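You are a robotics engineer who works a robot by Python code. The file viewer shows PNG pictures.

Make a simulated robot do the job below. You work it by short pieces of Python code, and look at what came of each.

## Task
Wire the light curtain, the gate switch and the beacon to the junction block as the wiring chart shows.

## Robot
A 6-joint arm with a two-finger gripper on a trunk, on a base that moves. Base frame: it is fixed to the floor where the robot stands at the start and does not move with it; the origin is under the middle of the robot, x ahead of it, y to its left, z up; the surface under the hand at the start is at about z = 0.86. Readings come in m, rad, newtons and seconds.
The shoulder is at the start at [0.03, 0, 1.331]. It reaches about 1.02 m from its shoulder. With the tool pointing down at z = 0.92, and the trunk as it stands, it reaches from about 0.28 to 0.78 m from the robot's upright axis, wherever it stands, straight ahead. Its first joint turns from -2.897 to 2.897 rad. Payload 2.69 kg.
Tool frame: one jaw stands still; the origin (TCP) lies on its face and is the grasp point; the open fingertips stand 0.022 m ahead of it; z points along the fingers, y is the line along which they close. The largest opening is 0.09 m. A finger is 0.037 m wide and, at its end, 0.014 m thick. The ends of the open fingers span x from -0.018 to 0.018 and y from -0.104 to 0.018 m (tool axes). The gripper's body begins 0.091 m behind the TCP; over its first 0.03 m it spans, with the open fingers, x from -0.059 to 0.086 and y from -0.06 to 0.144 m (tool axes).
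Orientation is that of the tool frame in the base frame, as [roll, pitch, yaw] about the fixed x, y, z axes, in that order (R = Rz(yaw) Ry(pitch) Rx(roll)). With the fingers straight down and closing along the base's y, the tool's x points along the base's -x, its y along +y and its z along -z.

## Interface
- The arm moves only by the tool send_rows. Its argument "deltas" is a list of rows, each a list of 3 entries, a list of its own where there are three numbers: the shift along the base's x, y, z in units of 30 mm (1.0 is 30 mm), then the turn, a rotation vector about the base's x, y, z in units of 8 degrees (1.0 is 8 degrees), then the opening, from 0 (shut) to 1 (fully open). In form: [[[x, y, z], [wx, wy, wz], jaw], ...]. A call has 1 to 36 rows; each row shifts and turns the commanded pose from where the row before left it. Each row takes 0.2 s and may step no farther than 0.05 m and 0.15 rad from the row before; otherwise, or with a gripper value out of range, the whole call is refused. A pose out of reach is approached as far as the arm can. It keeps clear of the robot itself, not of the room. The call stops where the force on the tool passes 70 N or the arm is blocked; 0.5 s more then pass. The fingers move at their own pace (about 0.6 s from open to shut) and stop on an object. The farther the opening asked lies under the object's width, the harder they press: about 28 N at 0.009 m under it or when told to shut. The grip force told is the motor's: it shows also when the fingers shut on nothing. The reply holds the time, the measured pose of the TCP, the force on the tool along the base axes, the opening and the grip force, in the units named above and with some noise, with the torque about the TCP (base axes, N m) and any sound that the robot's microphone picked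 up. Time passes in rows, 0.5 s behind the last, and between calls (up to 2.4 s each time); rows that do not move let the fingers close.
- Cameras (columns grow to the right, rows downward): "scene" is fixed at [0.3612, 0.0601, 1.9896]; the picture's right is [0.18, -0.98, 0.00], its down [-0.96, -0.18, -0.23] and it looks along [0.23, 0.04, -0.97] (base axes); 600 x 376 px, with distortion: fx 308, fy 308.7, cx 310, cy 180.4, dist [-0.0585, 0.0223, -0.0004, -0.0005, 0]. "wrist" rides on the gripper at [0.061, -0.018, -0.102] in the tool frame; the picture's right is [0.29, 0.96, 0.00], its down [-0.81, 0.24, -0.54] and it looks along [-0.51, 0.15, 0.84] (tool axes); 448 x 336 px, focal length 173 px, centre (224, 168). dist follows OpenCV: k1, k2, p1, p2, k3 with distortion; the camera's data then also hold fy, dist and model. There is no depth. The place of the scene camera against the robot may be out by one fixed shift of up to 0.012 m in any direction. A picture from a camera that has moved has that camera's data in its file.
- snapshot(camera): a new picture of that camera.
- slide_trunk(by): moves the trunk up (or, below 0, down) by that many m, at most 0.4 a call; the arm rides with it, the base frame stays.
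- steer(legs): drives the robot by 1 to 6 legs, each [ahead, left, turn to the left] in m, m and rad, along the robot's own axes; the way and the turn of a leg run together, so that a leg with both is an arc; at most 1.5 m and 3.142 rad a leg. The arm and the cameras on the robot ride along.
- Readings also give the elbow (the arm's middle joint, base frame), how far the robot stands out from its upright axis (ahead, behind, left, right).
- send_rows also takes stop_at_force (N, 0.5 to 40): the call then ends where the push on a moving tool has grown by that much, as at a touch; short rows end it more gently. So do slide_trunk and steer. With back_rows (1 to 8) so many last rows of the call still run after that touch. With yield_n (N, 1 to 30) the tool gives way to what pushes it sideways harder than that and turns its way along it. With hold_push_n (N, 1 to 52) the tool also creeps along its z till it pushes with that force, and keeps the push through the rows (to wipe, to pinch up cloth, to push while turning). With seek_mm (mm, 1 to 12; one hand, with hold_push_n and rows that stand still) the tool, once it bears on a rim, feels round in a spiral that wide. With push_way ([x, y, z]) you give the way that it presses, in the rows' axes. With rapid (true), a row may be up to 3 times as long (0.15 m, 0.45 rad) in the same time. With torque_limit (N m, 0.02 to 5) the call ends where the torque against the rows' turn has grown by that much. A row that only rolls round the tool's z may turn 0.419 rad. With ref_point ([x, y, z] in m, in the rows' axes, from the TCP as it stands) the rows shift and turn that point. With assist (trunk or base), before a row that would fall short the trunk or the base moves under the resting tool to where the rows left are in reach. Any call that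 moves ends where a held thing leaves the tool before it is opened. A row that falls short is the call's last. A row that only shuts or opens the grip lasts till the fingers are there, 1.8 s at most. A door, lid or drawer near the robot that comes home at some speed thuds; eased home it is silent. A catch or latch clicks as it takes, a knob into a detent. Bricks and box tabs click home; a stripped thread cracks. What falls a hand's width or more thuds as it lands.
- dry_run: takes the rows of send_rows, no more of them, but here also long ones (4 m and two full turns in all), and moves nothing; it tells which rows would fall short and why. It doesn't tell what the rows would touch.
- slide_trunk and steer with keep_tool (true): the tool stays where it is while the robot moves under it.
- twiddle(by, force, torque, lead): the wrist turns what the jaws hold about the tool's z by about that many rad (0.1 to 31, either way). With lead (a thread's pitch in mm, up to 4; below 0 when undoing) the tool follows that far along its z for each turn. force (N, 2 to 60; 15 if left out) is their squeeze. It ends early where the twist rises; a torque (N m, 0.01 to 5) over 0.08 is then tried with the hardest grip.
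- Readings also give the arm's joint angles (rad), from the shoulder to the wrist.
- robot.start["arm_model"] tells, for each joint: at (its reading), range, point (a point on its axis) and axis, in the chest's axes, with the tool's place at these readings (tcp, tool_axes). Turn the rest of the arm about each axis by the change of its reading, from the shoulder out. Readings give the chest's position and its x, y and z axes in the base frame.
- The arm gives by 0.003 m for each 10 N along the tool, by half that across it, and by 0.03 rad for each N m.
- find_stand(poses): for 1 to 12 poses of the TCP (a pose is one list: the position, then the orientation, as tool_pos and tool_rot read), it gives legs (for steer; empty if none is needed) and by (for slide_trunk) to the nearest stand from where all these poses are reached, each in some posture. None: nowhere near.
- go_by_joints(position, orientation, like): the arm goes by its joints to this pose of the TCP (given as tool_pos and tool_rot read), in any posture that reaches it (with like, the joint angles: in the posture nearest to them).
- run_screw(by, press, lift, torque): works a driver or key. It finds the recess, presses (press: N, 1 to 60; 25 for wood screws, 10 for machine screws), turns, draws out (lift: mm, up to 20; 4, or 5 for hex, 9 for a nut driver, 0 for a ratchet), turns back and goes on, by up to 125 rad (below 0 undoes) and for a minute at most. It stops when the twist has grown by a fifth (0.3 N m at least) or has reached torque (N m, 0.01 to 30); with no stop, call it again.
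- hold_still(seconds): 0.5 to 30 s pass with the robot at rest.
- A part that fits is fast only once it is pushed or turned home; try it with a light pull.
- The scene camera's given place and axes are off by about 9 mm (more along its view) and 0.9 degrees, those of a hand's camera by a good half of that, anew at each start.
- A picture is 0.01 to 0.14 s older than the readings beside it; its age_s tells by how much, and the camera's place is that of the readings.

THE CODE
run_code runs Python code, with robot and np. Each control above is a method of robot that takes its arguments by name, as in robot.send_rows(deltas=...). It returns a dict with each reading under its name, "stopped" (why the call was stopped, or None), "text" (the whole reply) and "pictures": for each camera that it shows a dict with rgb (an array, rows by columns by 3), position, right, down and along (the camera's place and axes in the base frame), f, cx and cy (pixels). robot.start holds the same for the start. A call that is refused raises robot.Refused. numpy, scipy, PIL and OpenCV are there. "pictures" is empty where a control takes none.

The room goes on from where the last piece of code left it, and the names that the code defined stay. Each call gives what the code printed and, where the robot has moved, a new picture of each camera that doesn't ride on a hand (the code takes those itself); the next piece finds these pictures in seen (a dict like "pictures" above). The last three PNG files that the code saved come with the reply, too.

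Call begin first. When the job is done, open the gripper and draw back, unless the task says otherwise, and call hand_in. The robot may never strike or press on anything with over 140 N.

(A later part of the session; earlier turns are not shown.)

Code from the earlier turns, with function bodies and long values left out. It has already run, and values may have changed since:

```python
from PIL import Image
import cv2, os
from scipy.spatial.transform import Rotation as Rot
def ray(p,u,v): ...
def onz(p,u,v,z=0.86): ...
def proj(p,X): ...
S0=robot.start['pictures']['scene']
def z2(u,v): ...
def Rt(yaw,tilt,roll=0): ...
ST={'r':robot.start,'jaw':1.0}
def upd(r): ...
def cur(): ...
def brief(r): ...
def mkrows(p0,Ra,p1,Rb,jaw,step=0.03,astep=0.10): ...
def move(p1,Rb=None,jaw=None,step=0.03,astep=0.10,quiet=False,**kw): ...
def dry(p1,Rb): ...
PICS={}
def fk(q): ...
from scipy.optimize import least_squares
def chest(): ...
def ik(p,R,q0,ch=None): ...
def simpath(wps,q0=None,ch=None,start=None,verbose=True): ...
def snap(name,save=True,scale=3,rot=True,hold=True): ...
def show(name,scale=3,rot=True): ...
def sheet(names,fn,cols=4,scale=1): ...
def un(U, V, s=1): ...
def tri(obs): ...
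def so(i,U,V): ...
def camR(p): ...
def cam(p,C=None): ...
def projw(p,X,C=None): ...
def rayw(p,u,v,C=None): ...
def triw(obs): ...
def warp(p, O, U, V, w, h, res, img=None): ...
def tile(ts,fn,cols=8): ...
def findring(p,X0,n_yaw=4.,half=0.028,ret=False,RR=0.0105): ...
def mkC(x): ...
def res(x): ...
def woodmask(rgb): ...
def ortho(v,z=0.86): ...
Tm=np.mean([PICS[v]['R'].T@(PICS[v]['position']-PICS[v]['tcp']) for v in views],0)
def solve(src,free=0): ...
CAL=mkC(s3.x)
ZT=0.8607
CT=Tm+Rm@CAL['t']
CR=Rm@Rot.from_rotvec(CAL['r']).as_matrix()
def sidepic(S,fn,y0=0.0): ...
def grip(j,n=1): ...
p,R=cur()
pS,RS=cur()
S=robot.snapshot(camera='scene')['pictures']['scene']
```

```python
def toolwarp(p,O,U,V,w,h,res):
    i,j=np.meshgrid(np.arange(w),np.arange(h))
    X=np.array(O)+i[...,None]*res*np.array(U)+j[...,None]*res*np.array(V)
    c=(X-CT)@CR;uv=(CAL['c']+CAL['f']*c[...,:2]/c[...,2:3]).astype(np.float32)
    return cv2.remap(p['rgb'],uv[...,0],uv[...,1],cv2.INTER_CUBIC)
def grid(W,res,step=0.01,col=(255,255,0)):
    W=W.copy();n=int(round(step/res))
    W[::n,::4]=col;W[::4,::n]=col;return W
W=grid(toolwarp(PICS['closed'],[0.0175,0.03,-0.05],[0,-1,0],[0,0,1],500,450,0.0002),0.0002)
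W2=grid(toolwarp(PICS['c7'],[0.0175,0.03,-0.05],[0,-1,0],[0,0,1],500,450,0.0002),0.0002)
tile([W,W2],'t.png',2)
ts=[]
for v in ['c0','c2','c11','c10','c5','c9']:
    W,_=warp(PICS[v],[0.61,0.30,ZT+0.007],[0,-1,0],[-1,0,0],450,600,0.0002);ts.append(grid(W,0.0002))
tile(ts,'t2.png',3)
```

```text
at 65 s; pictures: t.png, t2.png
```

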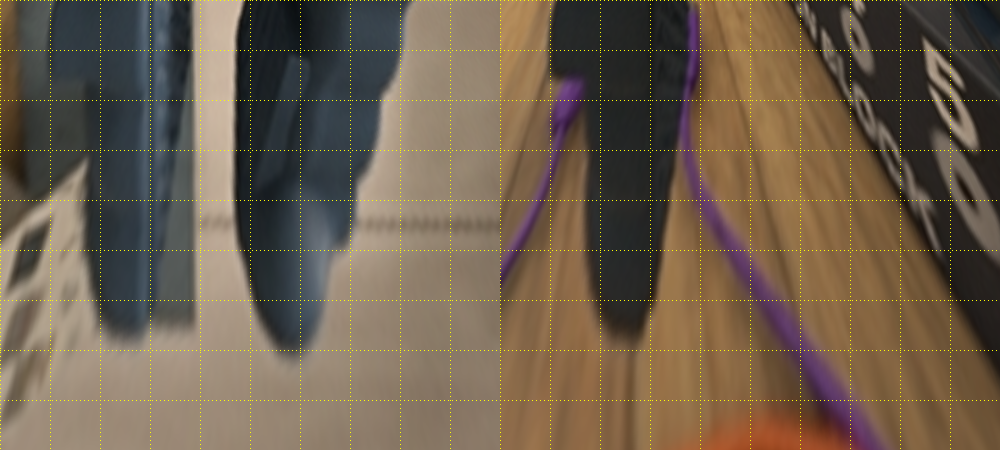

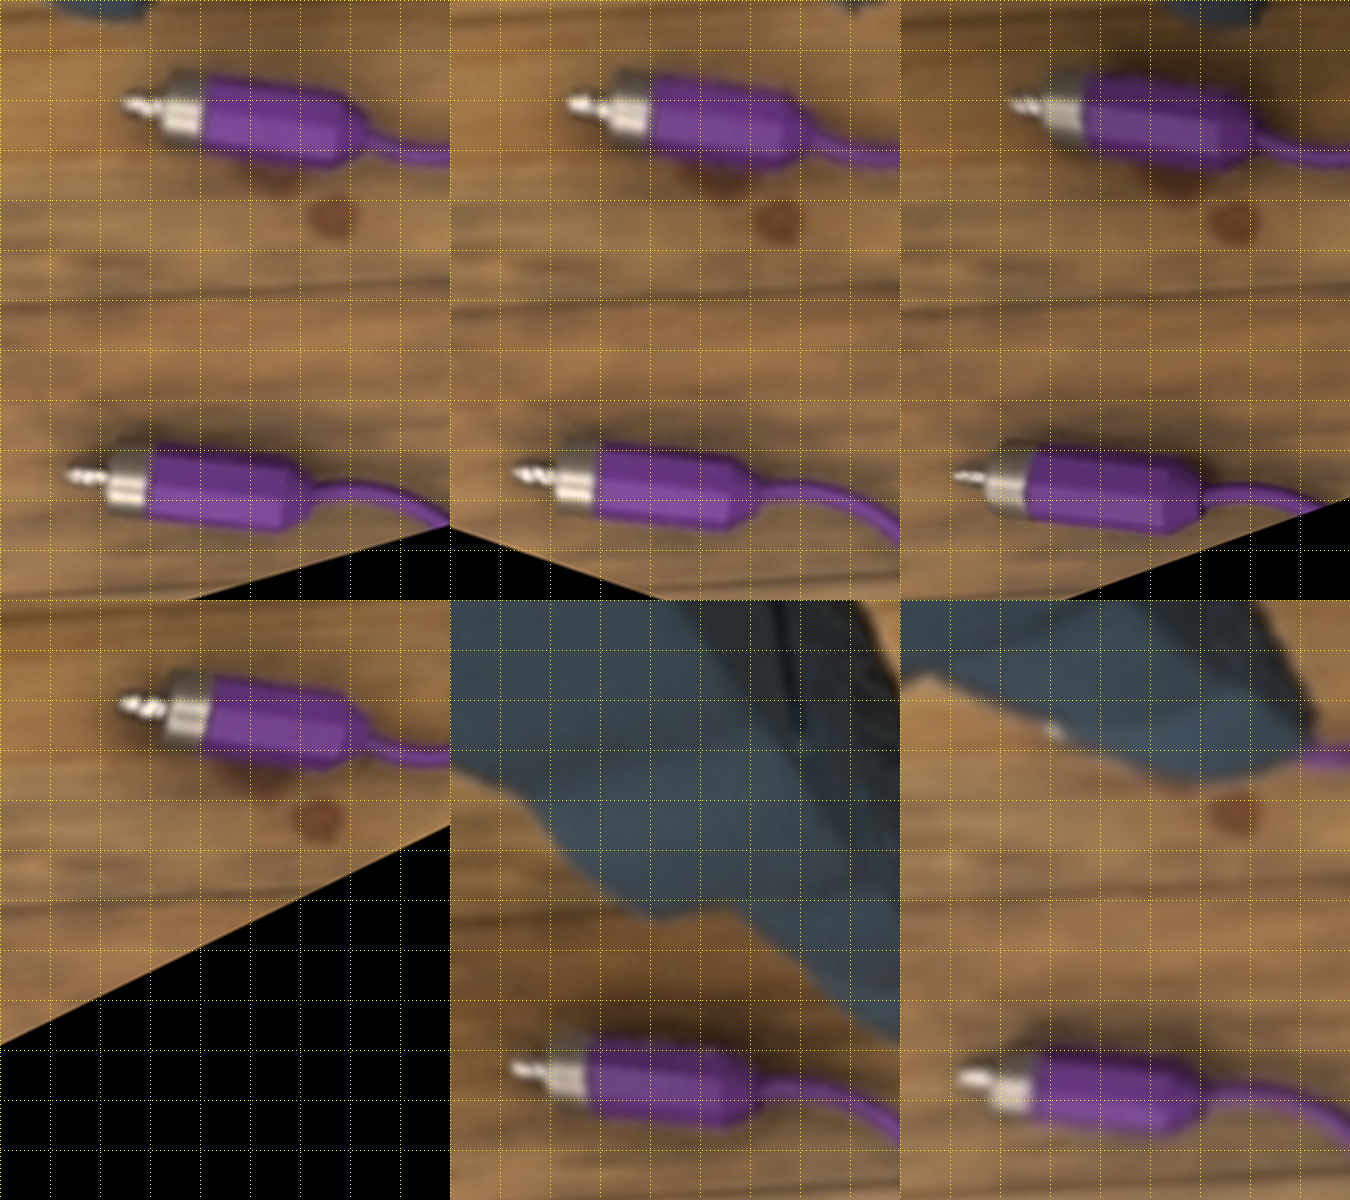

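```python
for dz in (0,-0.15,-0.25,-0.35):
  for bx in (0,-0.08,-0.15):
    out=[]
    for (P,yaw) in [([0.65,0.0,0.927],3.5),([0.65,0.3,0.927],3.5),([0.58,0.0,0.93],3.5),([0.58,0.,1.1],3.5),([0.5,0.0,0.89],-105),([0.58,0.0,0.89],85)]:
        q,e=ik(P,Rt(yaw,24),[0,1,0,1.6,0,0.5,-np.radians(yaw)],(np.array([bx,0,1.329+dz]),np.eye(3)))
        out.append('%s(%.3f)'%(q[[1,3,4,5,6]].round(2),e))
    print(dz,bx,*out)
```

```text
0 0 [ 1.07  1.76 -0.29 -0.11  0.22](0.000) [ 1.16  1.48  2.16 -0.21 -1.75](0.000) [ 1.01  1.99 -0.12 -0.28  0.05](0.000) [ 0.61  2.1   1.15  0.04 -1.22](0.000) [ 1.14  1.78 -0.78  0.55  2.75](0.000) [ 1.18  1.62  0.87  0.56 -2.46](0.000)
0 -0.08 [ 1.17  1.46  0.33  0.1  -0.4 ](0.000) [ 1.29  1.15 -0.46  0.35  0.8 ](0.000) [ 1.08  1.73 -0.38 -0.09  0.31](0.000) [ 0.72  1.84  0.2   0.17 -0.26](0.000) [ 1.22  1.5  -0.61  0.7   2.52](0.000) [ 1.29  1.3   0.68  0.71 -2.19](0.000)
0 -0.15 [ 1.3   1.13  0.11  0.3  -0.17](0.000) [ 1.48  0.71 -0.25  0.58  0.53](0.000) [ 1.17  1.47  0.32  0.1  -0.39](0.000) [ 0.84  1.58  0.11  0.31 -0.17](0.000) [ 1.33  1.19 -0.51  0.86  2.36](0.000) [ 1.44  0.91  0.55  0.89 -2.  ](0.000)
-0.15 0 [ 0.75  1.87  0.31  0.11 -0.37](0.000) [ 0.87  1.59 -0.54  0.34  0.93](0.000) [ 0.65  2.1  -0.9  -0.04  0.82](0.000) [ 0.32  2.04  0.09  0.37 -0.16](0.000) [ 0.8   1.93 -0.6   0.7   2.54](0.000) [ 0.87  1.76  0.7   0.68 -2.25](0.000)
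-0.15 -0.08 [ 0.88  1.57  0.12  0.27 -0.18](0.000) [ 1.01  1.28 -0.33  0.48  0.65](0.000) [ 0.76  1.84  0.25  0.13 -0.32](0.000) [ 0.48  1.78  0.07  0.47 -0.13](0.000) [ 0.91  1.64 -0.52  0.84  2.39](0.000) [ 0.99  1.45  0.59  0.82 -2.07](0.000)
-0.15 -0.15 [ 1.02  1.26  0.07  0.44 -0.13](0.000) [ 1.19  0.9  -0.22  0.67  0.49](0.000) [ 0.88  1.57  0.12  0.28 -0.18](0.000) [ 0.63  1.51  0.06  0.59 -0.12](0.000) [ 1.04  1.35 -0.47  0.98  2.28](0.000) [ 1.14  1.11  0.51  0.98 -1.93](0.000)
-0.25 0 [ 0.57  1.86  0.11  0.3  -0.18](0.000) [ 0.71  1.58 -0.37  0.5   0.74](0.000) [ 0.44  2.09  0.17  0.2  -0.24](0.000) [ 0.19  1.91  0.06  0.63 -0.12](0.000) [ 0.6   1.94 -0.5   0.86  2.39](0.000) [ 0.68  1.78  0.59  0.82 -2.1 ](0.000)
-0.25 -0.08 [ 0.72  1.56  0.07  0.44 -0.14](0.000) [ 0.87  1.27 -0.26  0.63  0.57](0.000) [ 0.58  1.82  0.1   0.32 -0.17](0.000) [ 0.37  1.65  0.05  0.7  -0.11](0.000) [ 0.74  1.66 -0.46  0.98  2.29](0.000) [ 0.83  1.47  0.52  0.95 -1.97](0.000)
-0.25 -0.15 [ 0.88  1.25  0.06  0.6  -0.11](0.000) [ 1.06  0.88 -0.19  0.81  0.45](0.000) [ 0.72  1.56  0.07  0.45 -0.13](0.000) [ 0.54  1.39  0.04  0.8  -0.1 ](0.000) [ 0.88  1.37 -0.43  1.11  2.21](0.000) [ 0.99  1.13  0.48  1.1  -1.86](0.000)
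-0.35 0 [ 0.42  1.79  0.07  0.52 -0.13](0.000) [ 0.59  1.51 -0.28  0.69  0.63](0.000) [ 0.27  2.01  0.08  0.45 -0.14](0.000) [ 0.11  1.73  0.04  0.89 -0.1 ](0.000) [ 0.43  1.89 -0.43  1.06  2.27](0.000) [ 0.53  1.73  0.51  1.   -1.96](0.000)
-0.35 -0.08 [ 0.6   1.49  0.05  0.64 -0.11](0.000) [ 0.77  1.18 -0.21  0.82  0.5 ](0.000) [ 0.44  1.75  0.06  0.54 -0.12](0.000) [ 0.31  1.46  0.04  0.95 -0.09](0.000) [ 0.59  1.61 -0.42  1.16  2.2 ](0.000) [ 0.7   1.41  0.47  1.11 -1.87](0.000)
-0.35 -0.15 [ 0.78  1.16  0.04  0.79 -0.1 ](0.000) [ 0.99  0.75 -0.16  1.01  0.41](0.000) [ 0.6   1.48  0.05  0.65 -0.11](0.000) [ 0.5   1.17  0.04  1.05 -0.09](0.000) [ 0.75  1.31 -0.4   1.27  2.13](0.000) [ 0.88  1.06  0.44  1.25 -1.78](0.000)
at 65 s; pictures: none, as the robot has not moved
```

```python
simpath([(pS,RS),([0.50,0.08,1.42],Rt(0,0))])
r=move(pS,RS);r=move([0.50,0.08,1.42],Rt(0,0),jaw=0.31)
r=upd(robot.slide_trunk(by=-0.34));brief(r);print(r['text'])
snap('j31',save=False)
W=grid(toolwarp(PICS['j31'],[0.0175,0.03,-0.05],[0,-1,0],[0,0,1],500,450,0.0002),0.0002)
tile([W],'t.png',1)
```

```text
[0.5523 0.0007 1.42  ] q [-0.42  0.61  0.    1.69 -1.28  1.89  0.77] maxstep 0.10 min|q6| 1.88 err 0.0000 
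[0.5  0.08 1.42] q [-0.16  0.16  0.    1.69  0.    1.29  0.16] maxstep 0.10 min|q6| 1.29 err 0.0000 
pos [0.5527, -0.0014, 1.4192] rot [-1.562, -0.004, -3.141] F [0.3, -0.3, 0.1] T [-0.01, -0.01, -0.03] w 0.0157 gf 0.1 q [-0.428, 0.609, 0.0, 1.693, -1.283, 1.888, 0.775] stop None
    ["joints allow a turn about the tool's z of: [2.094, -1.92]"]
pos [0.4998, 0.0812, 1.4189] rot [-3.136, 0.001, -3.14] F [0.8, -0.2, 0.0] T [-0.02, 0.0, -0.02] w 0.0277 gf 0.1 q [-0.173, 0.157, 0.0, 1.693, -0.005, 1.288, 0.175] stop None
    ["joints allow a turn about the tool's z of: [2.793, -3.142]"]
pos [0.5013, 0.0809, 1.0804] rot [-3.136, 0.003, -3.14] F [0.2, -1.0, 0.3] T [-0.02, 0.01, 0.04] w 0.0277 gf 0.1 q [-0.173, 0.157, 0.0, 1.689, -0.005, 1.29, 0.175] stop None
time: 77.1
tool_pos: [0.5013, 0.0809, 1.0804]
tool_rot: [-3.136, 0.003, -3.14]
wrist_force: [0.2, -1.0, 0.3]
ft_torque: [-0.02, 0.01, 0.04]
grip_width: 0.0277
finger_force: 0.1
joint angles: [-0.173, 0.157, 0.0, 1.689, -0.005, 1.29, 0.175]
elbow: [0.13, 0.0185, 1.3844]
trunk travel left (down, up): [-0.059, 0.481]
robot x, y, heading: [-0.0028, 0.0029, -0.001]
stands out: [0.584, 0.27, 0.27, 0.27]
chest position: [0.0028, 0.0011, 0.9895]
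chest axes: [[1.0, 0.0, -0.0023], [0.0, 1.0, -0.0003], [0.0023, 0.0003, 1.0]]
at 78 s; pictures: scene, t.png
```

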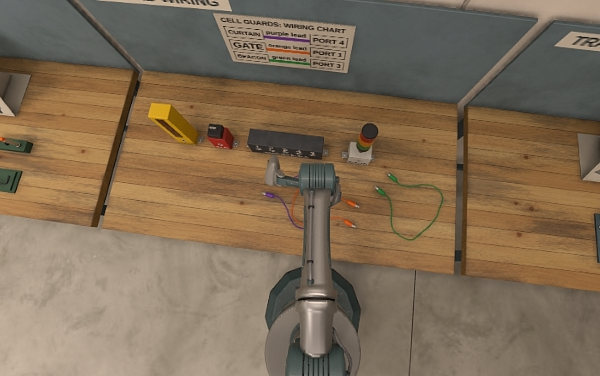

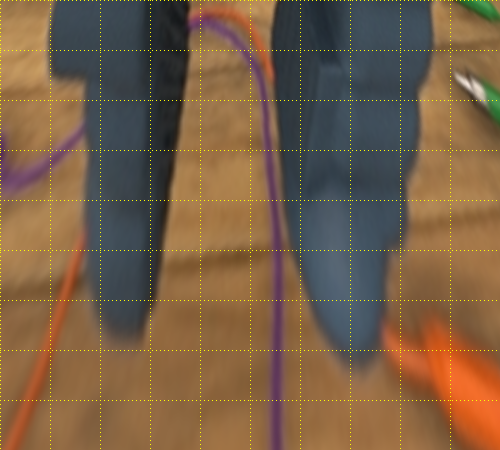

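```python
from scipy.spatial import ConvexHull
RB=0.0077;HP=ZT+0.0073
def colprob(rgb,col):
    a=rgb.astype(np.float32)+1;R,G,B=a[...,0],a[...,1],a[...,2];s=R+G+B
    if col=='purple': return np.clip(((R+B)/2-G)/s/0.13-0.1,0,1)*(np.clip((R/B-0.55)*10,0,1))*np.clip((B/G-0.9)*4,0,1)
    if col=='green': return np.clip((G-(R+B)/2)/s/0.22-0.1,0,1)
    if col=='orange': return np.clip(((R-G)/s-0.15)/0.22,0,1)
def ring(tip,d,s,r,n=24):
    a=np.cross(d,[0,0,1.]);a/=np.linalg.norm(a);b=np.cross(d,a);t=np.arange(n)*2*np.pi/n
    return tip-s*d+r*(np.cos(t)[:,None]*a+np.sin(t)[:,None]*b)
GEO=dict(pin=0.009,col=0.017,body=0.043,end=0.050,rb=RB,re=0.0035,rc=0.0071)
def hull_sd(uv,px):
    H=ConvexHull(uv).equations;return (px@H[:,:2].T+H[:,2]).max(1)
def plugparts(p,tip,d,G=None):
    G=G or GEO
    body=projw(p,np.r_[ring(tip,d,G['col'],G['rb']),ring(tip,d,G['body'],G['rb']),ring(tip,d,G['end'],G['re'])])
    col=projw(p,np.r_[ring(tip,d,G['pin'],G['rc']),ring(tip,d,G['col'],G['rc'])])
    pin=projw(p,np.r_[ring(tip,d,0,0.0015),ring(tip,d,G['pin'],0.00175)])
    return body,col,pin
def dvec(yaw,pitch=0):
    y,q=np.radians(yaw),np.radians(pitch);return np.array([np.cos(y)*np.cos(q),np.sin(y)*np.cos(q),np.sin(q)])
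def fingermask(rgb):
    a=cv2.GaussianBlur(rgb,(3,3),0).astype(np.float32)+1
    m=((a[...,2]>a[...,0]*1.05)&(a[...,1]>a[...,0]*1.02)&(a[...,2]>a[...,1]*0.98)).astype(np.uint8)
    return cv2.dilate(cv2.morphologyEx(m,cv2.MORPH_OPEN,np.ones((3,3),np.uint8)),np.ones((3,3),np.uint8))>0
def fitplug(ps,col,tip,yaw,verbose=True):
    x=np.array([tip[0],tip[1],yaw],float)
    for blur,pad in ((3,14),(1.5,7),(0.8,4)):
        D=[]
        for p in ps:
            t=np.array([x[0],x[1],HP]);d=dvec(x[2]);body,c_,pin=plugparts(p,t,d)
            jj,ii=np.mgrid[0:336,0:448];px=np.c_[ii.ravel(),jj.ravel()].astype(float)
            sel=(hull_sd(body,px)<pad)&~fingermask(p['rgb']).ravel()
            if blur<2:
                cab=projw(p,np.r_[ring(t,d,0.049,0.004),ring(t,d,0.062,0.008)]);sel&=hull_sd(cab,px)>0
            P=colprob(p['rgb'],col)
            if blur>1:P=cv2.GaussianBlur(P,(0,0),blur*0.7)
            D.append((p,px[sel],P.ravel()[sel]))
        def res(x):
            t=np.array([x[0],x[1],HP]);d=dvec(x[2]);out=[]
            for p,px,P in D:
                body,c_,pin=plugparts(p,t,d);m=1/(1+np.exp(np.clip(hull_sd(body,px)/(blur*.6),-30,30)))
                if (cam(p)[0]-(t-GEO['col']*d))@d>0: m=m*(1-1/(1+np.exp(np.clip(hull_sd(c_,px)/(blur*.6),-30,30))))
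                out.append(m-P)
            return np.concatenate(out)
        s=least_squares(res,x,x_scale=[1e-3,1e-3,2],diff_step=1e-5);x=s.x
    if verbose:print('plug tip',x[:2],'yaw %.1f'%x[2],'rms %.3f'%np.sqrt(np.mean(s.fun**2)))
    return np.array([x[0],x[1],HP]),x[2]
def overlay(p,tip,d,half=45,sc=6,extra=()):
    c=projw(p,tip-0.025*d);u0,v0=int(np.clip(c[0]-half,0,448-2*half)),int(np.clip(c[1]-half,0,336-2*half))
    W=cv2.resize(p['rgb'][v0:v0+2*half,u0:u0+2*half],None,fx=sc,fy=sc,interpolation=cv2.INTER_CUBIC)
    for uv in list(plugparts(p,tip,d))+[projw(p,e) for e in extra]:
        q=((uv[ConvexHull(uv).vertices]-[u0,v0]+.5)*sc-.5);cv2.polylines(W,[np.round(q).astype(np.int32)],True,(0,255,255),1)
    return np.ascontiguousarray(W[::-1,::-1])
def hitz(p,u,v,z=HP):
    o,d=rayw(p,u,v);return o+d*(z-o[2])/d[2]
tp,yw=fitplug([PICS[v] for v in ('c0','c2','c11','c5','c9')],'purple',[0.515,0.287],83)
for v in ('c0','c2','c11','c5','c9'):fitplug([PICS[v]],'purple',[0.515,0.287],83)
tile([overlay(PICS[v],tp,dvec(yw)) for v in ('c0','c2','c11','c5','c9')],'t.png',3)
wp=[([0.47,-0.02,1.0],Rt(-55,5)),([0.46,-0.07,0.95],Rt(-110,10))]
simpath(wp)
for w_ in wp:r=move(*w_)
snap('o2a',scale=2);
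```

```text
plug tip [0.5158 0.2873] yaw 83.7 rms 0.142
plug tip [0.516  0.2864] yaw 83.7 rms 0.092
plug tip [0.5159 0.287 ] yaw 83.9 rms 0.086
plug tip [0.5156 0.288 ] yaw 83.7 rms 0.111
plug tip [0.5163 0.2866] yaw 84.4 rms 0.097
plug tip [0.5155 0.2878] yaw 83.6 rms 0.073
[ 0.47 -0.02  1.  ] q [ 0.02  0.11  0.    1.98 -0.08  1.    0.99] maxstep 0.08 min|q6| 1.00 err 0.0000 
[ 0.46 -0.07  0.95] q [ 0.08  0.21  0.    2.01 -0.2   0.98  1.96] maxstep 0.10 min|q6| 0.98 err 0.0000 
pos [0.4705, -0.0205, 1.0006] rot [3.136, 0.088, 2.176] F [-0.6, 0.2, 0.9] T [0.0, 0.0, 0.01] w 0.0277 gf 0.1 q [0.009, 0.098, 0.0, 1.99, -0.082, 0.998, 0.997] stop None
    ["joints allow a turn about the tool's z of: [1.92, -4.014]"]
pos [0.4601, -0.0703, 0.9475] rot [-3.136, 0.172, 1.225] F [-0.1, 0.1, -0.5] T [0.01, -0.02, 0.02] w 0.0277 gf 0.1 q [0.072, 0.202, 0.0, 2.016, -0.199, 0.983, 1.962] stop None
    ["joints allow a turn about the tool's z of: [1.047, -4.887]"]
at 83 s; pictures: scene, t.png, o2a.png
```

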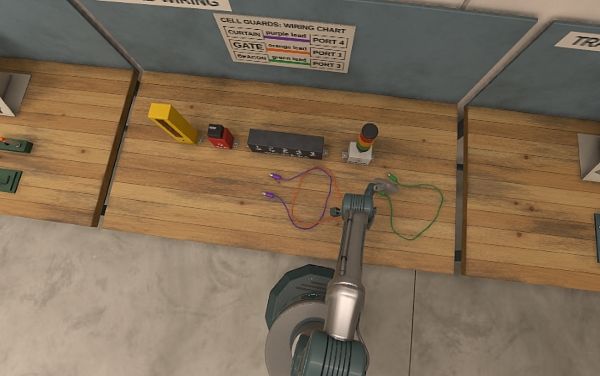

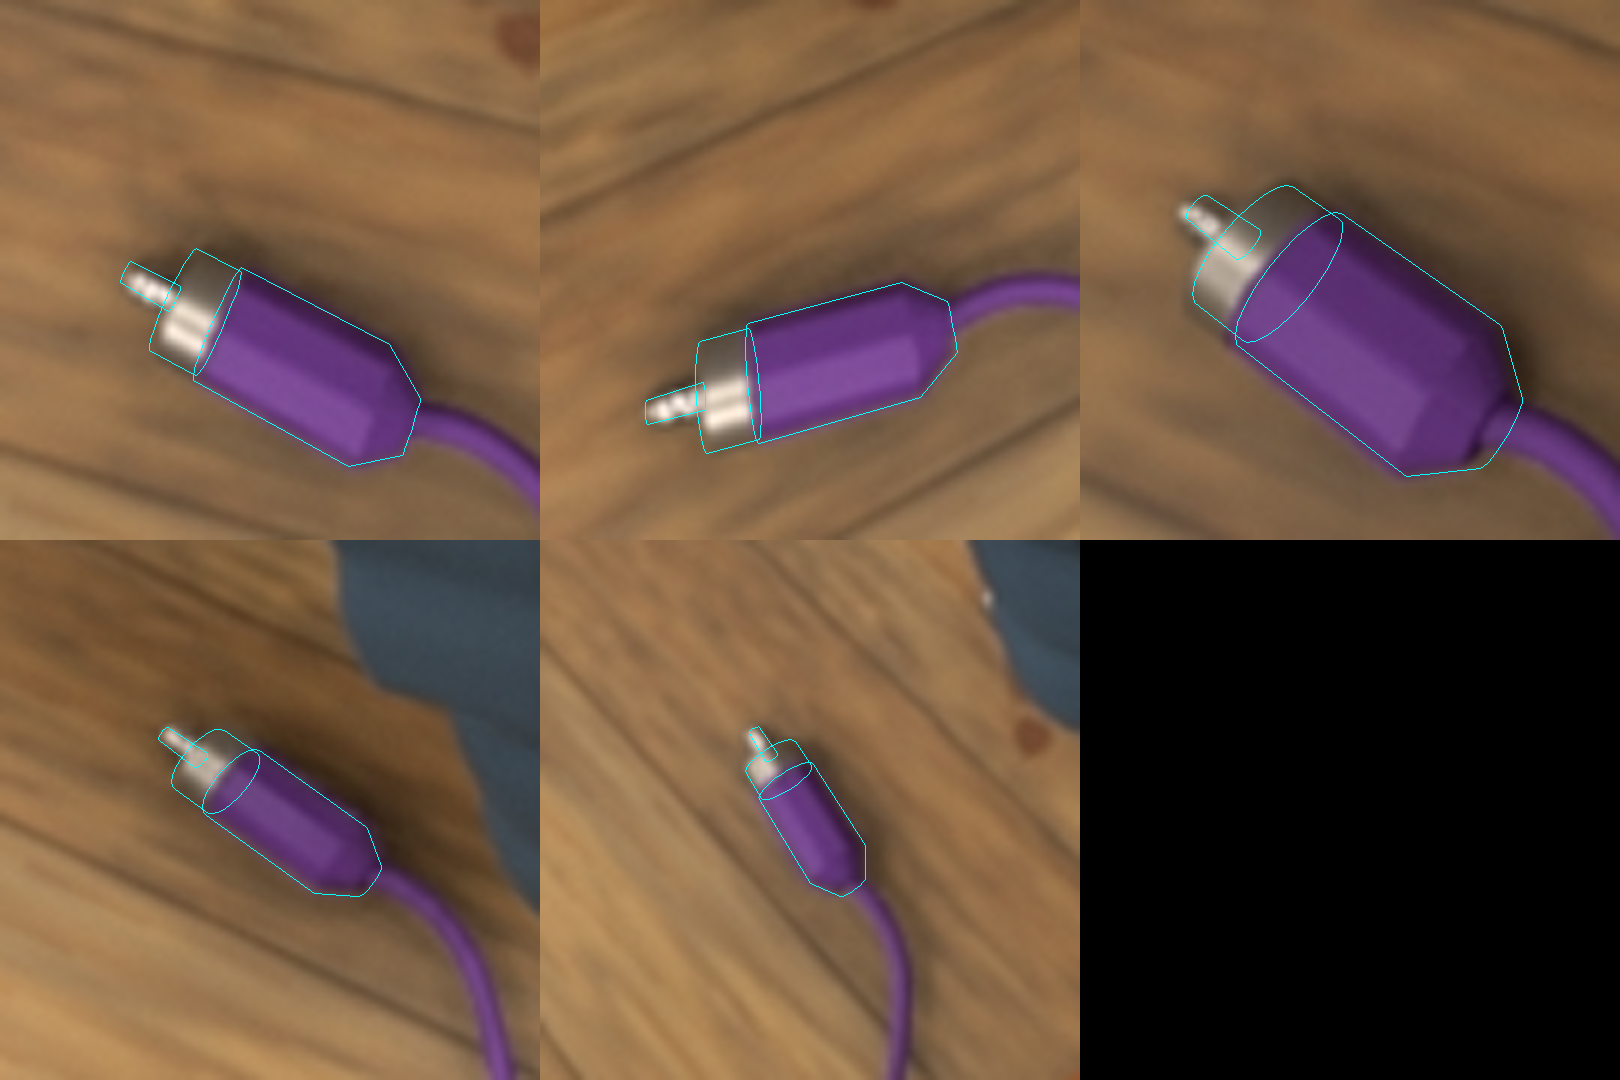

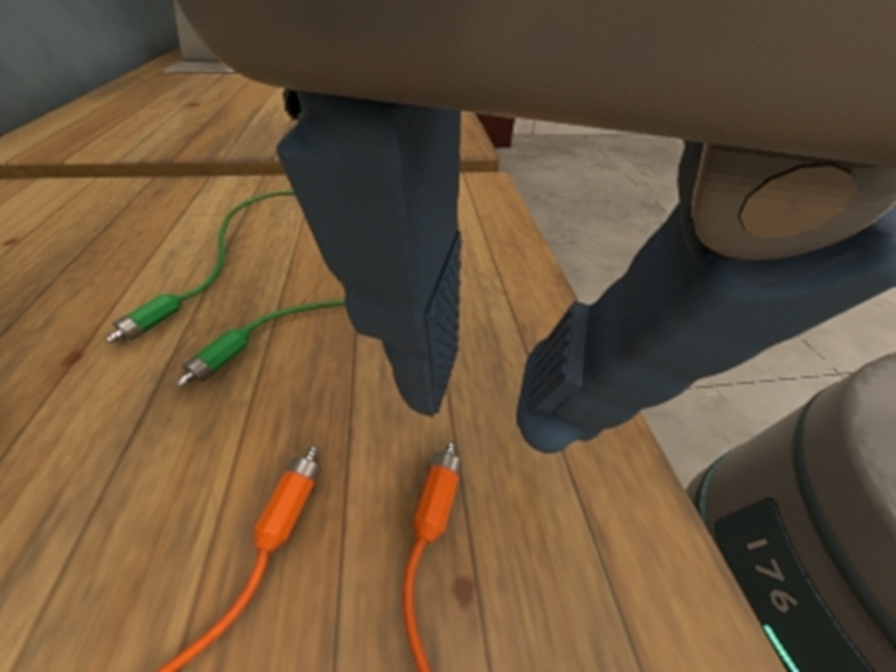

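```python
def guess(p,tipUV,rearUV,s=2):
    a=hitz(p,*un(*tipUV,s));b=hitz(p,*un(*rearUV,s));return a,np.degrees(np.arctan2(*(a-b)[[1,0]]))
p=PICS['o2a']
tO2,yO2=fitplug([p],'orange',*guess(p,(451,443),(424,543)))
tO1,yO1=fitplug([p],'orange',*guess(p,(314,447),(264,552)))
tG1,yG1=fitplug([p],'green',*guess(p,(108,340),(182,298)))
tG2,yG2=fitplug([p],'green',*guess(p,(179,384),(248,331)))
def graspose(tip,yaw,T,gap=0.0012,ftip=None):
    t=np.radians(T);d=dvec(yaw);l=np.array([-d[1],d[0],0])
    fB=0.0185*np.cos(t)+0.022*np.sin(t);uA=0.0185*np.sin(t)+0.022*np.cos(t)
    if ftip is None:ftip=fB+0.0022+0.009
    P=np.array(tip)-ftip*d+l*(0.0073+gap);P[2]=ZT+uA
    return P,Rt(yaw,T)
P,R=graspose(tO2,yO2,22);print(P)
r=move(P+[0,0,0.03],R)
p=snap('o2b',scale=2)
t2,y2=fitplug([p],'orange',tO2,yO2)
tile([overlay(p,t2,dvec(y2)),overlay(PICS['o2a'],tO2,dvec(yO2))],'t.png',2)
```

```text
plug tip [ 0.4546 -0.0742] yaw -110.6 rms 0.058
plug tip [ 0.5284 -0.0756] yaw -106.8 rms 0.076
plug tip [ 0.6765 -0.1565] yaw 58.4 rms 0.064
plug tip [ 0.6167 -0.1193] yaw 58.7 rms 0.050
[ 0.4754 -0.0429  0.888 ]
pos [0.4743, -0.0429, 0.9194] rot [3.137, 0.389, 1.207] F [0.6, 0.1, 0.4] T [0.02, -0.02, 0.01] w 0.0277 gf 0.1 q [-0.087, 0.33, 0.0, 1.969, -0.407, 1.049, 2.262] stop None
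    ["joints allow a turn about the tool's z of: [0.698, -5.236]"]
plug tip [ 0.4548 -0.0744] yaw -111.4 rms 0.054
at 85 s; pictures: scene, o2b.png, t.png
```

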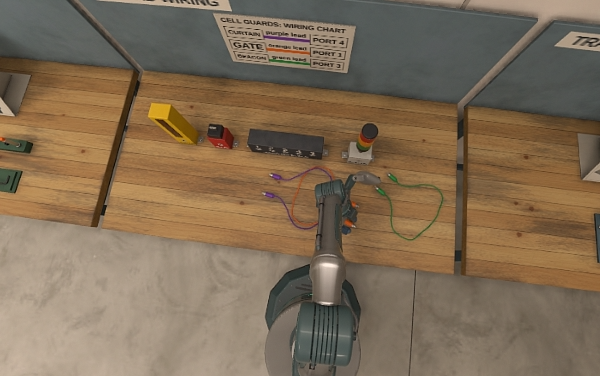

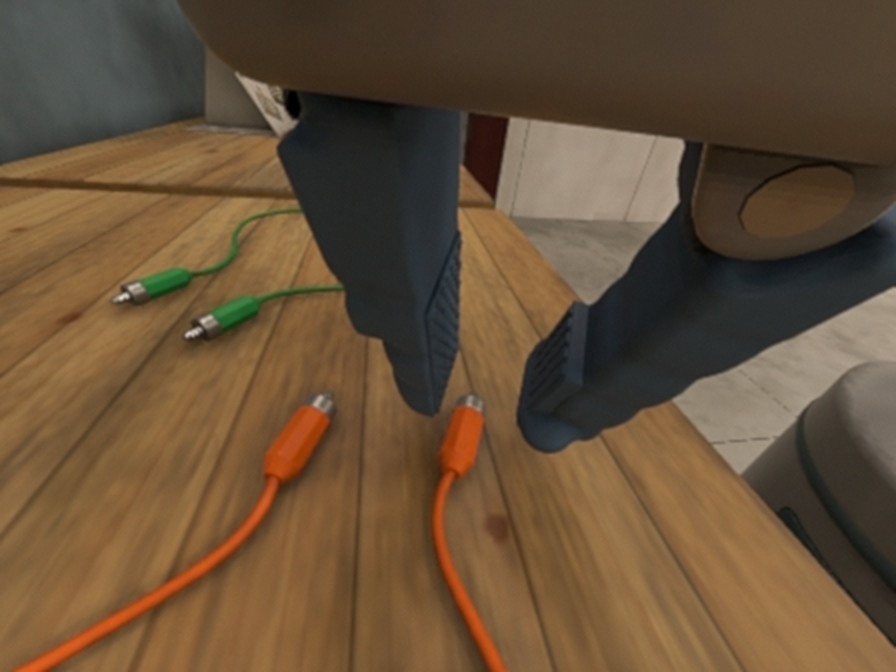

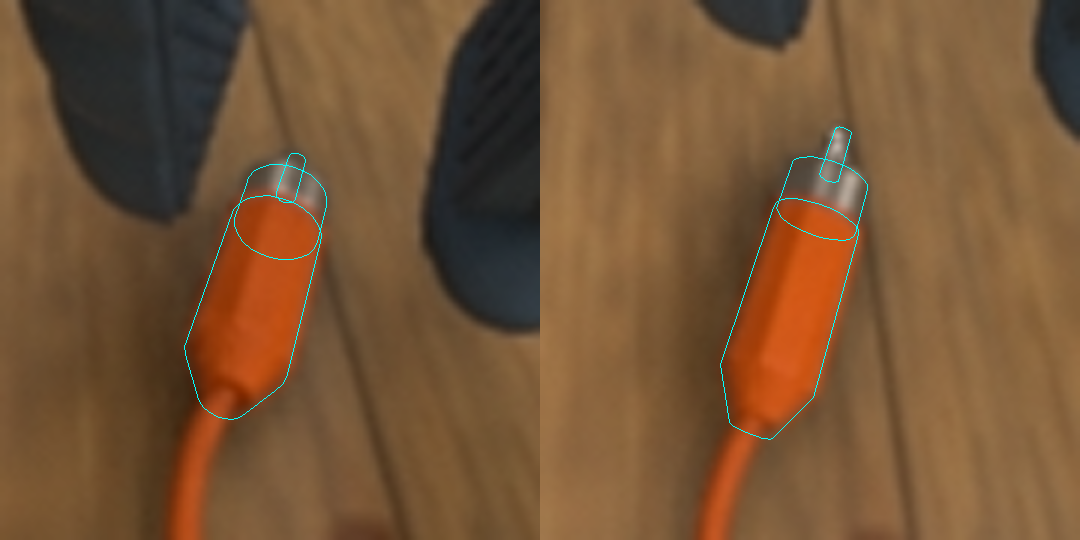

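```python
P,R=graspose((t2+tO2)/2,(y2+yO2)/2,22,gap=0.002)
r=move(P+[0,0,0.008],R,step=0.012)
r=move(P+[0,0,-0.006],R,step=0.002,stop_at_force=3)
p=snap('o2c',scale=3);brief(ST['r']);print(p['position']-p['R']@Tm)
```

```text
pos [0.477, -0.0434, 0.8968] rot [-3.139, 0.379, 1.203] F [0.1, -0.4, -0.3] T [-0.01, 0.02, -0.03] w 0.0277 gf 0.0 q [-0.082, 0.37, 0.0, 1.981, -0.407, 1.004, 2.278] stop None
    ["joints allow a turn about the tool's z of: [0.698, -5.236]"]
pos [0.4759, -0.0443, 0.8865] rot [3.141, 0.387, 1.203] F [0.2, -0.1, 0.1] T [0.0, -0.04, 0.03] w 0.0277 gf 0.0 q [-0.086, 0.386, 0.0, 1.991, -0.422, 0.983, 2.3] stop stopped in row 8: the force on the tool changed by as much as was asked; the commanded pose now lies on the row's line, as far along as the tool got
    ["joints allow a turn about the tool's z of: [0.698, -5.236]", "stopped in row 8: the force on the tool changed by as much as was asked; the commanded pose now lies on the row's line, as far along as the tool got"]
pos [0.4762, -0.0429, 0.8869] rot [3.139, 0.387, 1.203] F [0.0, -0.8, 1.2] T [-0.03, -0.02, -0.02] w 0.0277 gf 0.0 q [-0.087, 0.386, 0.0, 1.991, -0.422, 0.983, 2.302] stop None
    ['mean force: [0.04, -0.56, 0.33]']
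[ 0.4763 -0.0428  0.8858]
at 89 s; pictures: scene, o2c.png
```

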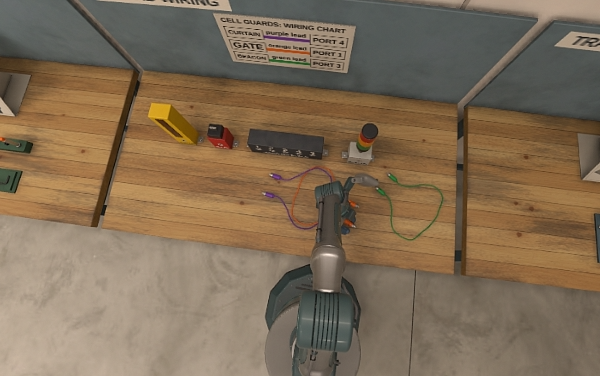

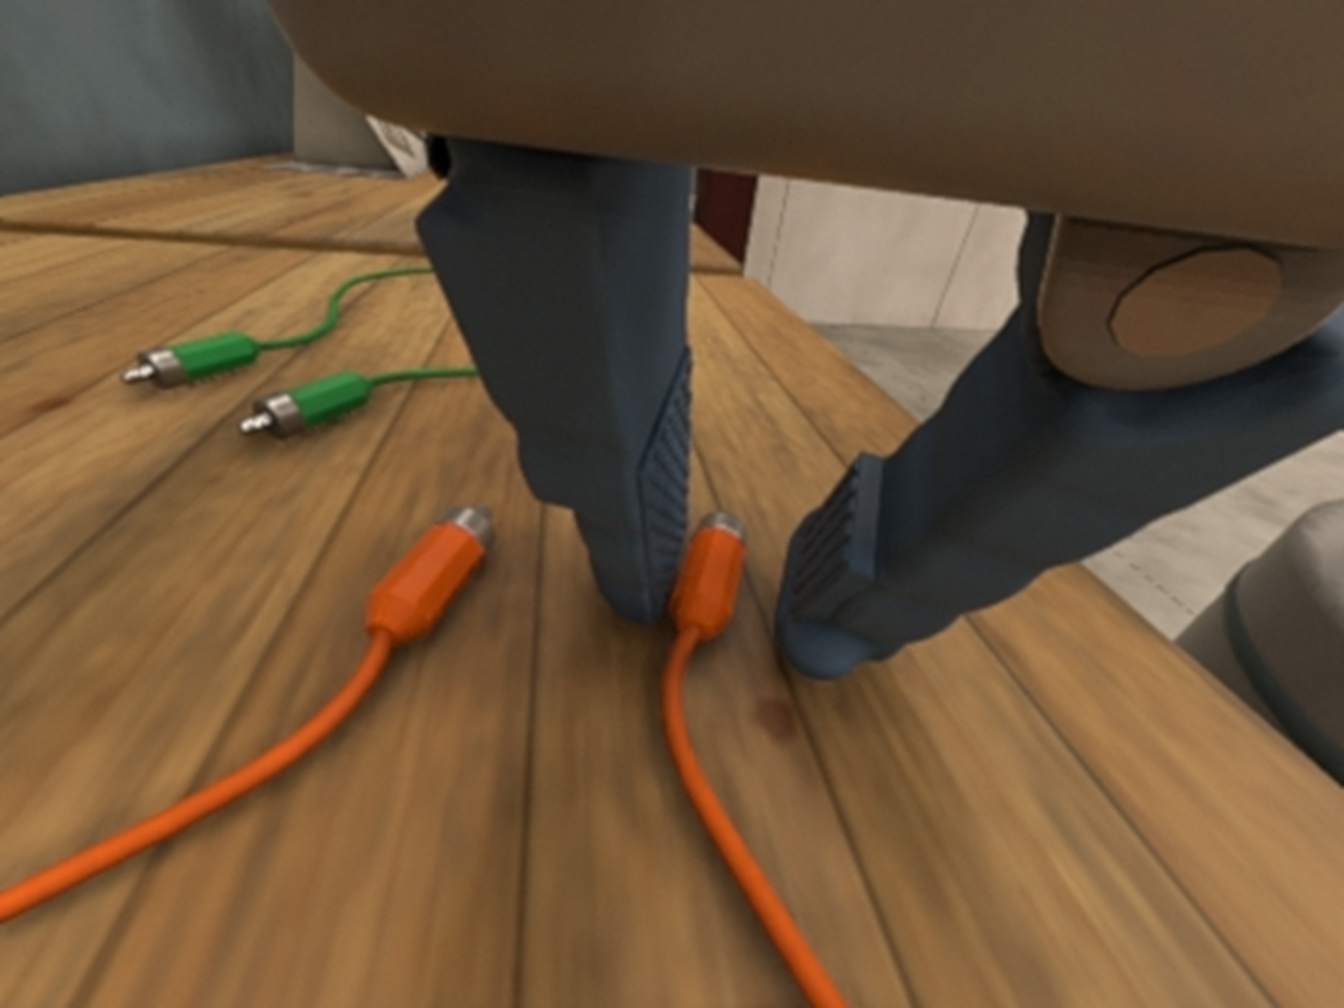

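```python
def rel(dp,jaw=None,n=None,step=0.03,rv=(0,0,0),quiet=False,**kw):
    dp=np.array(dp,float);rv=np.array(rv,float)
    if jaw is None:jaw=ST['jaw']
    ST['jaw']=jaw
    if n is None:n=int(max(1,np.ceil(np.linalg.norm(dp)/step),np.ceil(np.linalg.norm(rv)/0.08)))
    r=upd(robot.send_rows(deltas=[[(dp/n/0.03).tolist(),(rv/n/np.radians(8)).tolist(),float(jaw)]]*n,**kw))
    if not quiet:brief(r)
    return r
brief(grip(0.2,1));brief(grip(0.0,2))
p=snap('o2d',save=False)
rel([0,0,0.03],step=0.006)
p2=snap('o2e',save=False)
def crop(p,c=(212,143),half=45,sc=6):
    u0,v0=c[0]-half,c[1]-half
    return np.ascontiguousarray(cv2.resize(p['rgb'][v0:v0+2*half,u0:u0+2*half],None,fx=sc,fy=sc,interpolation=cv2.INTER_CUBIC)[::-1,::-1])
tile([crop(PICS[n]) for n in('o2c','o2d','o2e')],'t.png',3);show('o2e',2)
```

```text
pos [0.4762, -0.0429, 0.8869] rot [3.141, 0.387, 1.203] F [0.7, 0.1, 0.7] T [0.01, -0.01, 0.0] w 0.0182 gf 0.0 q [-0.087, 0.386, 0.0, 1.991, -0.422, 0.984, 2.3] stop None
    ['mean force: [0.3, 0.06, 0.68]', "joints allow a turn about the tool's z of: [0.698, -5.236]"]
pos [0.4762, -0.0429, 0.8869] rot [-3.14, 0.387, 1.203] F [-0.5, 0.2, 1.0] T [-0.01, 0.01, 0.0] w 0.0101 gf 27.9 q [-0.087, 0.386, 0.0, 1.99, -0.421, 0.984, 2.3] stop None
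    ['mean force: [0.21, -0.06, 0.11]', "joints allow a turn about the tool's z of: [0.698, -5.236]"]
pos [0.4761, -0.0417, 0.9159] rot [-3.14, 0.387, 1.203] F [-0.6, 0.3, 0.0] T [-0.03, -0.04, 0.02] w 0.0 gf 19.2 q [-0.087, 0.344, 0.0, 1.962, -0.403, 1.049, 2.267] stop None
    ["joints allow a turn about the tool's z of: [0.698, -5.236]"]
at 93 s; pictures: scene, t.png, o2e.png
```

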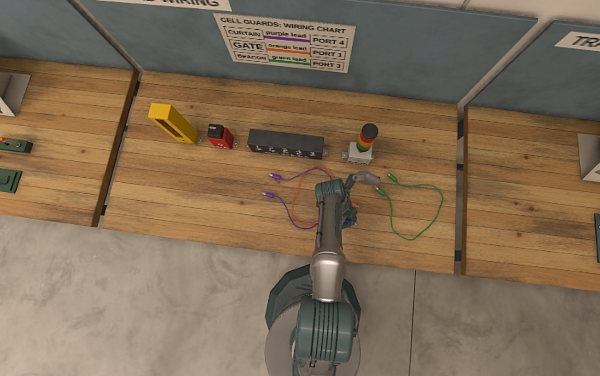

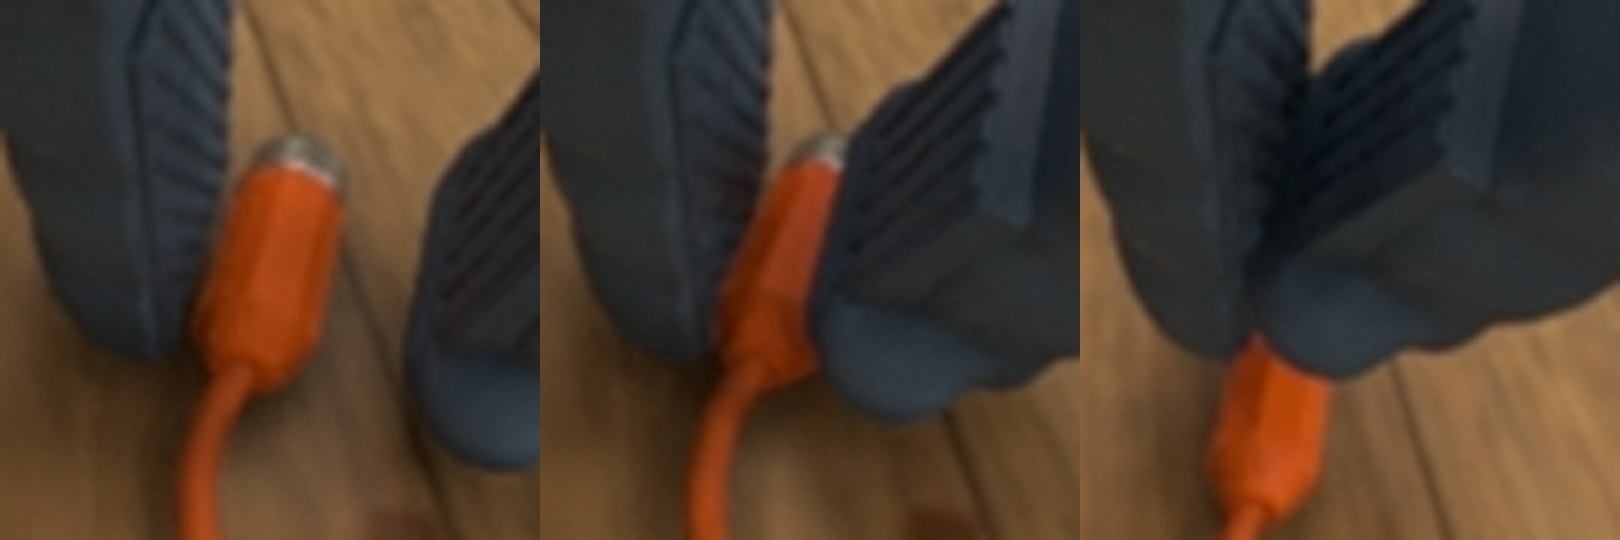

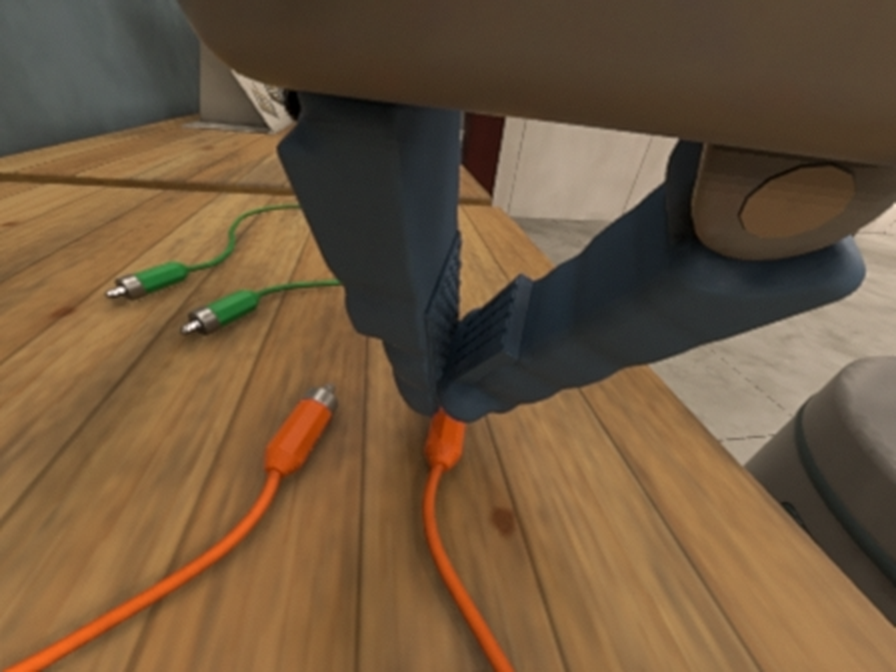

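```python
r=rel([0,0,0.08],jaw=0.16)
r=move([0.50,0.0,1.05],Rt(0,0))
r=upd(robot.slide_trunk(by=0.4));brief(r)
Rv=Rt(0,0,-90)@Rot.from_euler('z',-100,degrees=True).as_matrix()
print(Rv)
simpath([([0.5,0.0,1.55],Rt(0,0,-90)),([0.45,0.03,1.70],Rv)])
```

```text
pos [0.4761, -0.0445, 0.9955] rot [-3.14, 0.387, 1.205] F [0.4, -0.8, -0.6] T [-0.01, 0.02, -0.01] w 0.0138 gf 0.0 q [-0.084, 0.241, 0.0, 1.864, -0.37, 1.236, 2.18] stop None
    ["joints allow a turn about the tool's z of: [0.698, -5.061]"]
pos [0.5003, 0.0004, 1.0504] rot [-3.14, 0.001, 3.141] F [0.6, -0.1, 0.7] T [-0.01, 0.0, 0.03] w 0.0138 gf 0.1 q [-0.002, 0.159, 0.0, 1.77, 0.0, 1.211, 0.002] stop None
    ["joints allow a turn about the tool's z of: [2.967, -2.967]"]
pos [0.5019, 0.0001, 1.4499] rot [3.14, 0.0, 3.139] F [0.5, -0.1, -0.1] T [0.0, -0.01, 0.0] w 0.0138 gf 0.1 q [0.0, 0.155, 0.0, 1.766, 0.0, 1.216, 0.003] stop None
[[ 0.1736 -0.9848  0.    ]
 [-0.     -0.     -1.    ]
 [ 0.9848  0.1736 -0.    ]]
[0.5  0.   1.55] q [-0.46  0.42  0.    1.79 -1.28  1.94  0.69] maxstep 0.10 min|q6| 1.24 err 0.0000 
[0.45 0.03 1.7 ] q [-0.56  0.22  0.    1.65 -1.38  2.1  -1.39] maxstep 0.12 min|q6| 1.95 err 0.0000 LIMIT
at 104 s; pictures: scene
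```

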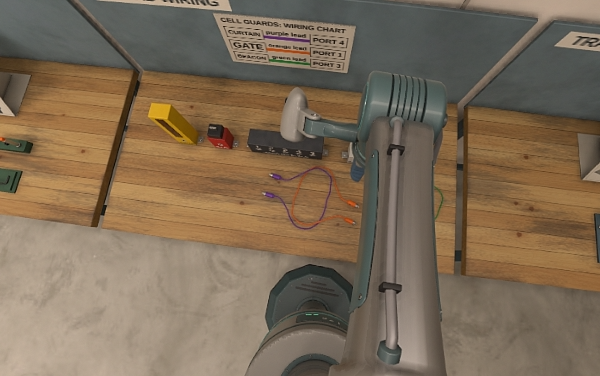

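```python
Pv=np.array([0.45,0.05,1.71]);xt=S0['position']-Pv;xt/=np.linalg.norm(xt)
zt=dvec(-55);zt=zt-(zt@xt)*xt;zt/=np.linalg.norm(zt);Rv=np.array([xt,np.cross(zt,xt),zt]).T
wp=[([0.52,0.02,1.55],Rt(-50,45)),(Pv,Rv)]
simpath(wp)
xt=-xt;Rv2=np.array([xt,np.cross(zt,xt),zt]).T
simpath([([0.52,0.02,1.55],Rt(-50,45)),(Pv,Rv2)])
```

```text
[0.52 0.02 1.55] q [-0.36 -0.    0.    1.87 -0.83  1.12  1.56] maxstep 0.15 min|q6| 1.00 err 0.0000 
[0.45 0.05 1.71] q [-0.69 -0.02  0.    2.05 -1.69  1.77 -0.9 ] maxstep 0.10 min|q6| 1.19 err 0.0000 
[0.52 0.02 1.55] q [-0.36 -0.    0.    1.87 -0.83  1.12  1.56] maxstep 0.15 min|q6| 1.00 err 0.0000 
[0.45 0.05 1.71] q [-0.69 -0.02  0.    2.05 -1.69  1.77  2.24] maxstep 0.10 min|q6| 1.16 err 0.0000
at 104 s; pictures: none, as the robot has not moved
```

```python
move([0.52,0.02,1.55],Rt(-50,45));move(Pv,Rv2)
def scenewarp(S,O,U,V,w,h,res):
    i,j=np.meshgrid(np.arange(w),np.arange(h))
    X=O+i[...,None]*res*U+j[...,None]*res*V
    c=(X-S['position'])@np.array([S['right'],S['down'],S['along']]).T
    K=np.array([[S['f'],0,S['cx']],[0,S['fy'],S['cy']],[0,0,1]])
    uv=cv2.projectPoints(c.reshape(-1,3),np.zeros(3),np.zeros(3),K,np.array(S['dist']))[0].reshape(h,w,2).astype(np.float32)
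    return cv2.remap(S['rgb'],uv[...,0],uv[...,1],cv2.INTER_CUBIC)
ts=[];SS=[]
for j in (0.33,0.16,0.0):
    r=grip(j,2);upd(robot.hold_still(seconds=0.5));print(r['grip_width'])
    S=robot.snapshot(camera='scene')['pictures']['scene'];p,R=cur();SS.append((S,p,R))
    W=scenewarp(S,p+0.05*R[:,1]-0.11*R[:,2]-0.01*R[:,0],-R[:,1],R[:,2],650,800,0.0002)
    ts.append(grid((255*(W/255.)**0.8).astype(np.uint8),0.0002))
tile(ts,'t.png',3)
```

```text
pos [0.5196, 0.0211, 1.5487] rot [3.139, 0.791, 2.273] F [-1.2, 0.6, -0.5] T [0.02, 0.0, 0.0] w 0.0138 gf 0.0 q [-0.38, -0.007, 0.0, 1.887, -0.845, 1.126, 1.578] stop None
    ["joints allow a turn about the tool's z of: [1.396, -4.538]"]
pos [0.4487, 0.0499, 1.7114] rot [0.873, 1.267, -0.116] F [-0.8, 0.1, -0.1] T [0.0, 0.01, 0.0] w 0.0138 gf 0.0 q [-0.7, -0.026, 0.0, 2.046, -1.688, 1.78, 2.232] stop None
    ["joints allow a turn about the tool's z of: [0.698, -5.236]"]
0.03
0.0139
0.0002
at 115 s; pictures: scene, t.png
```

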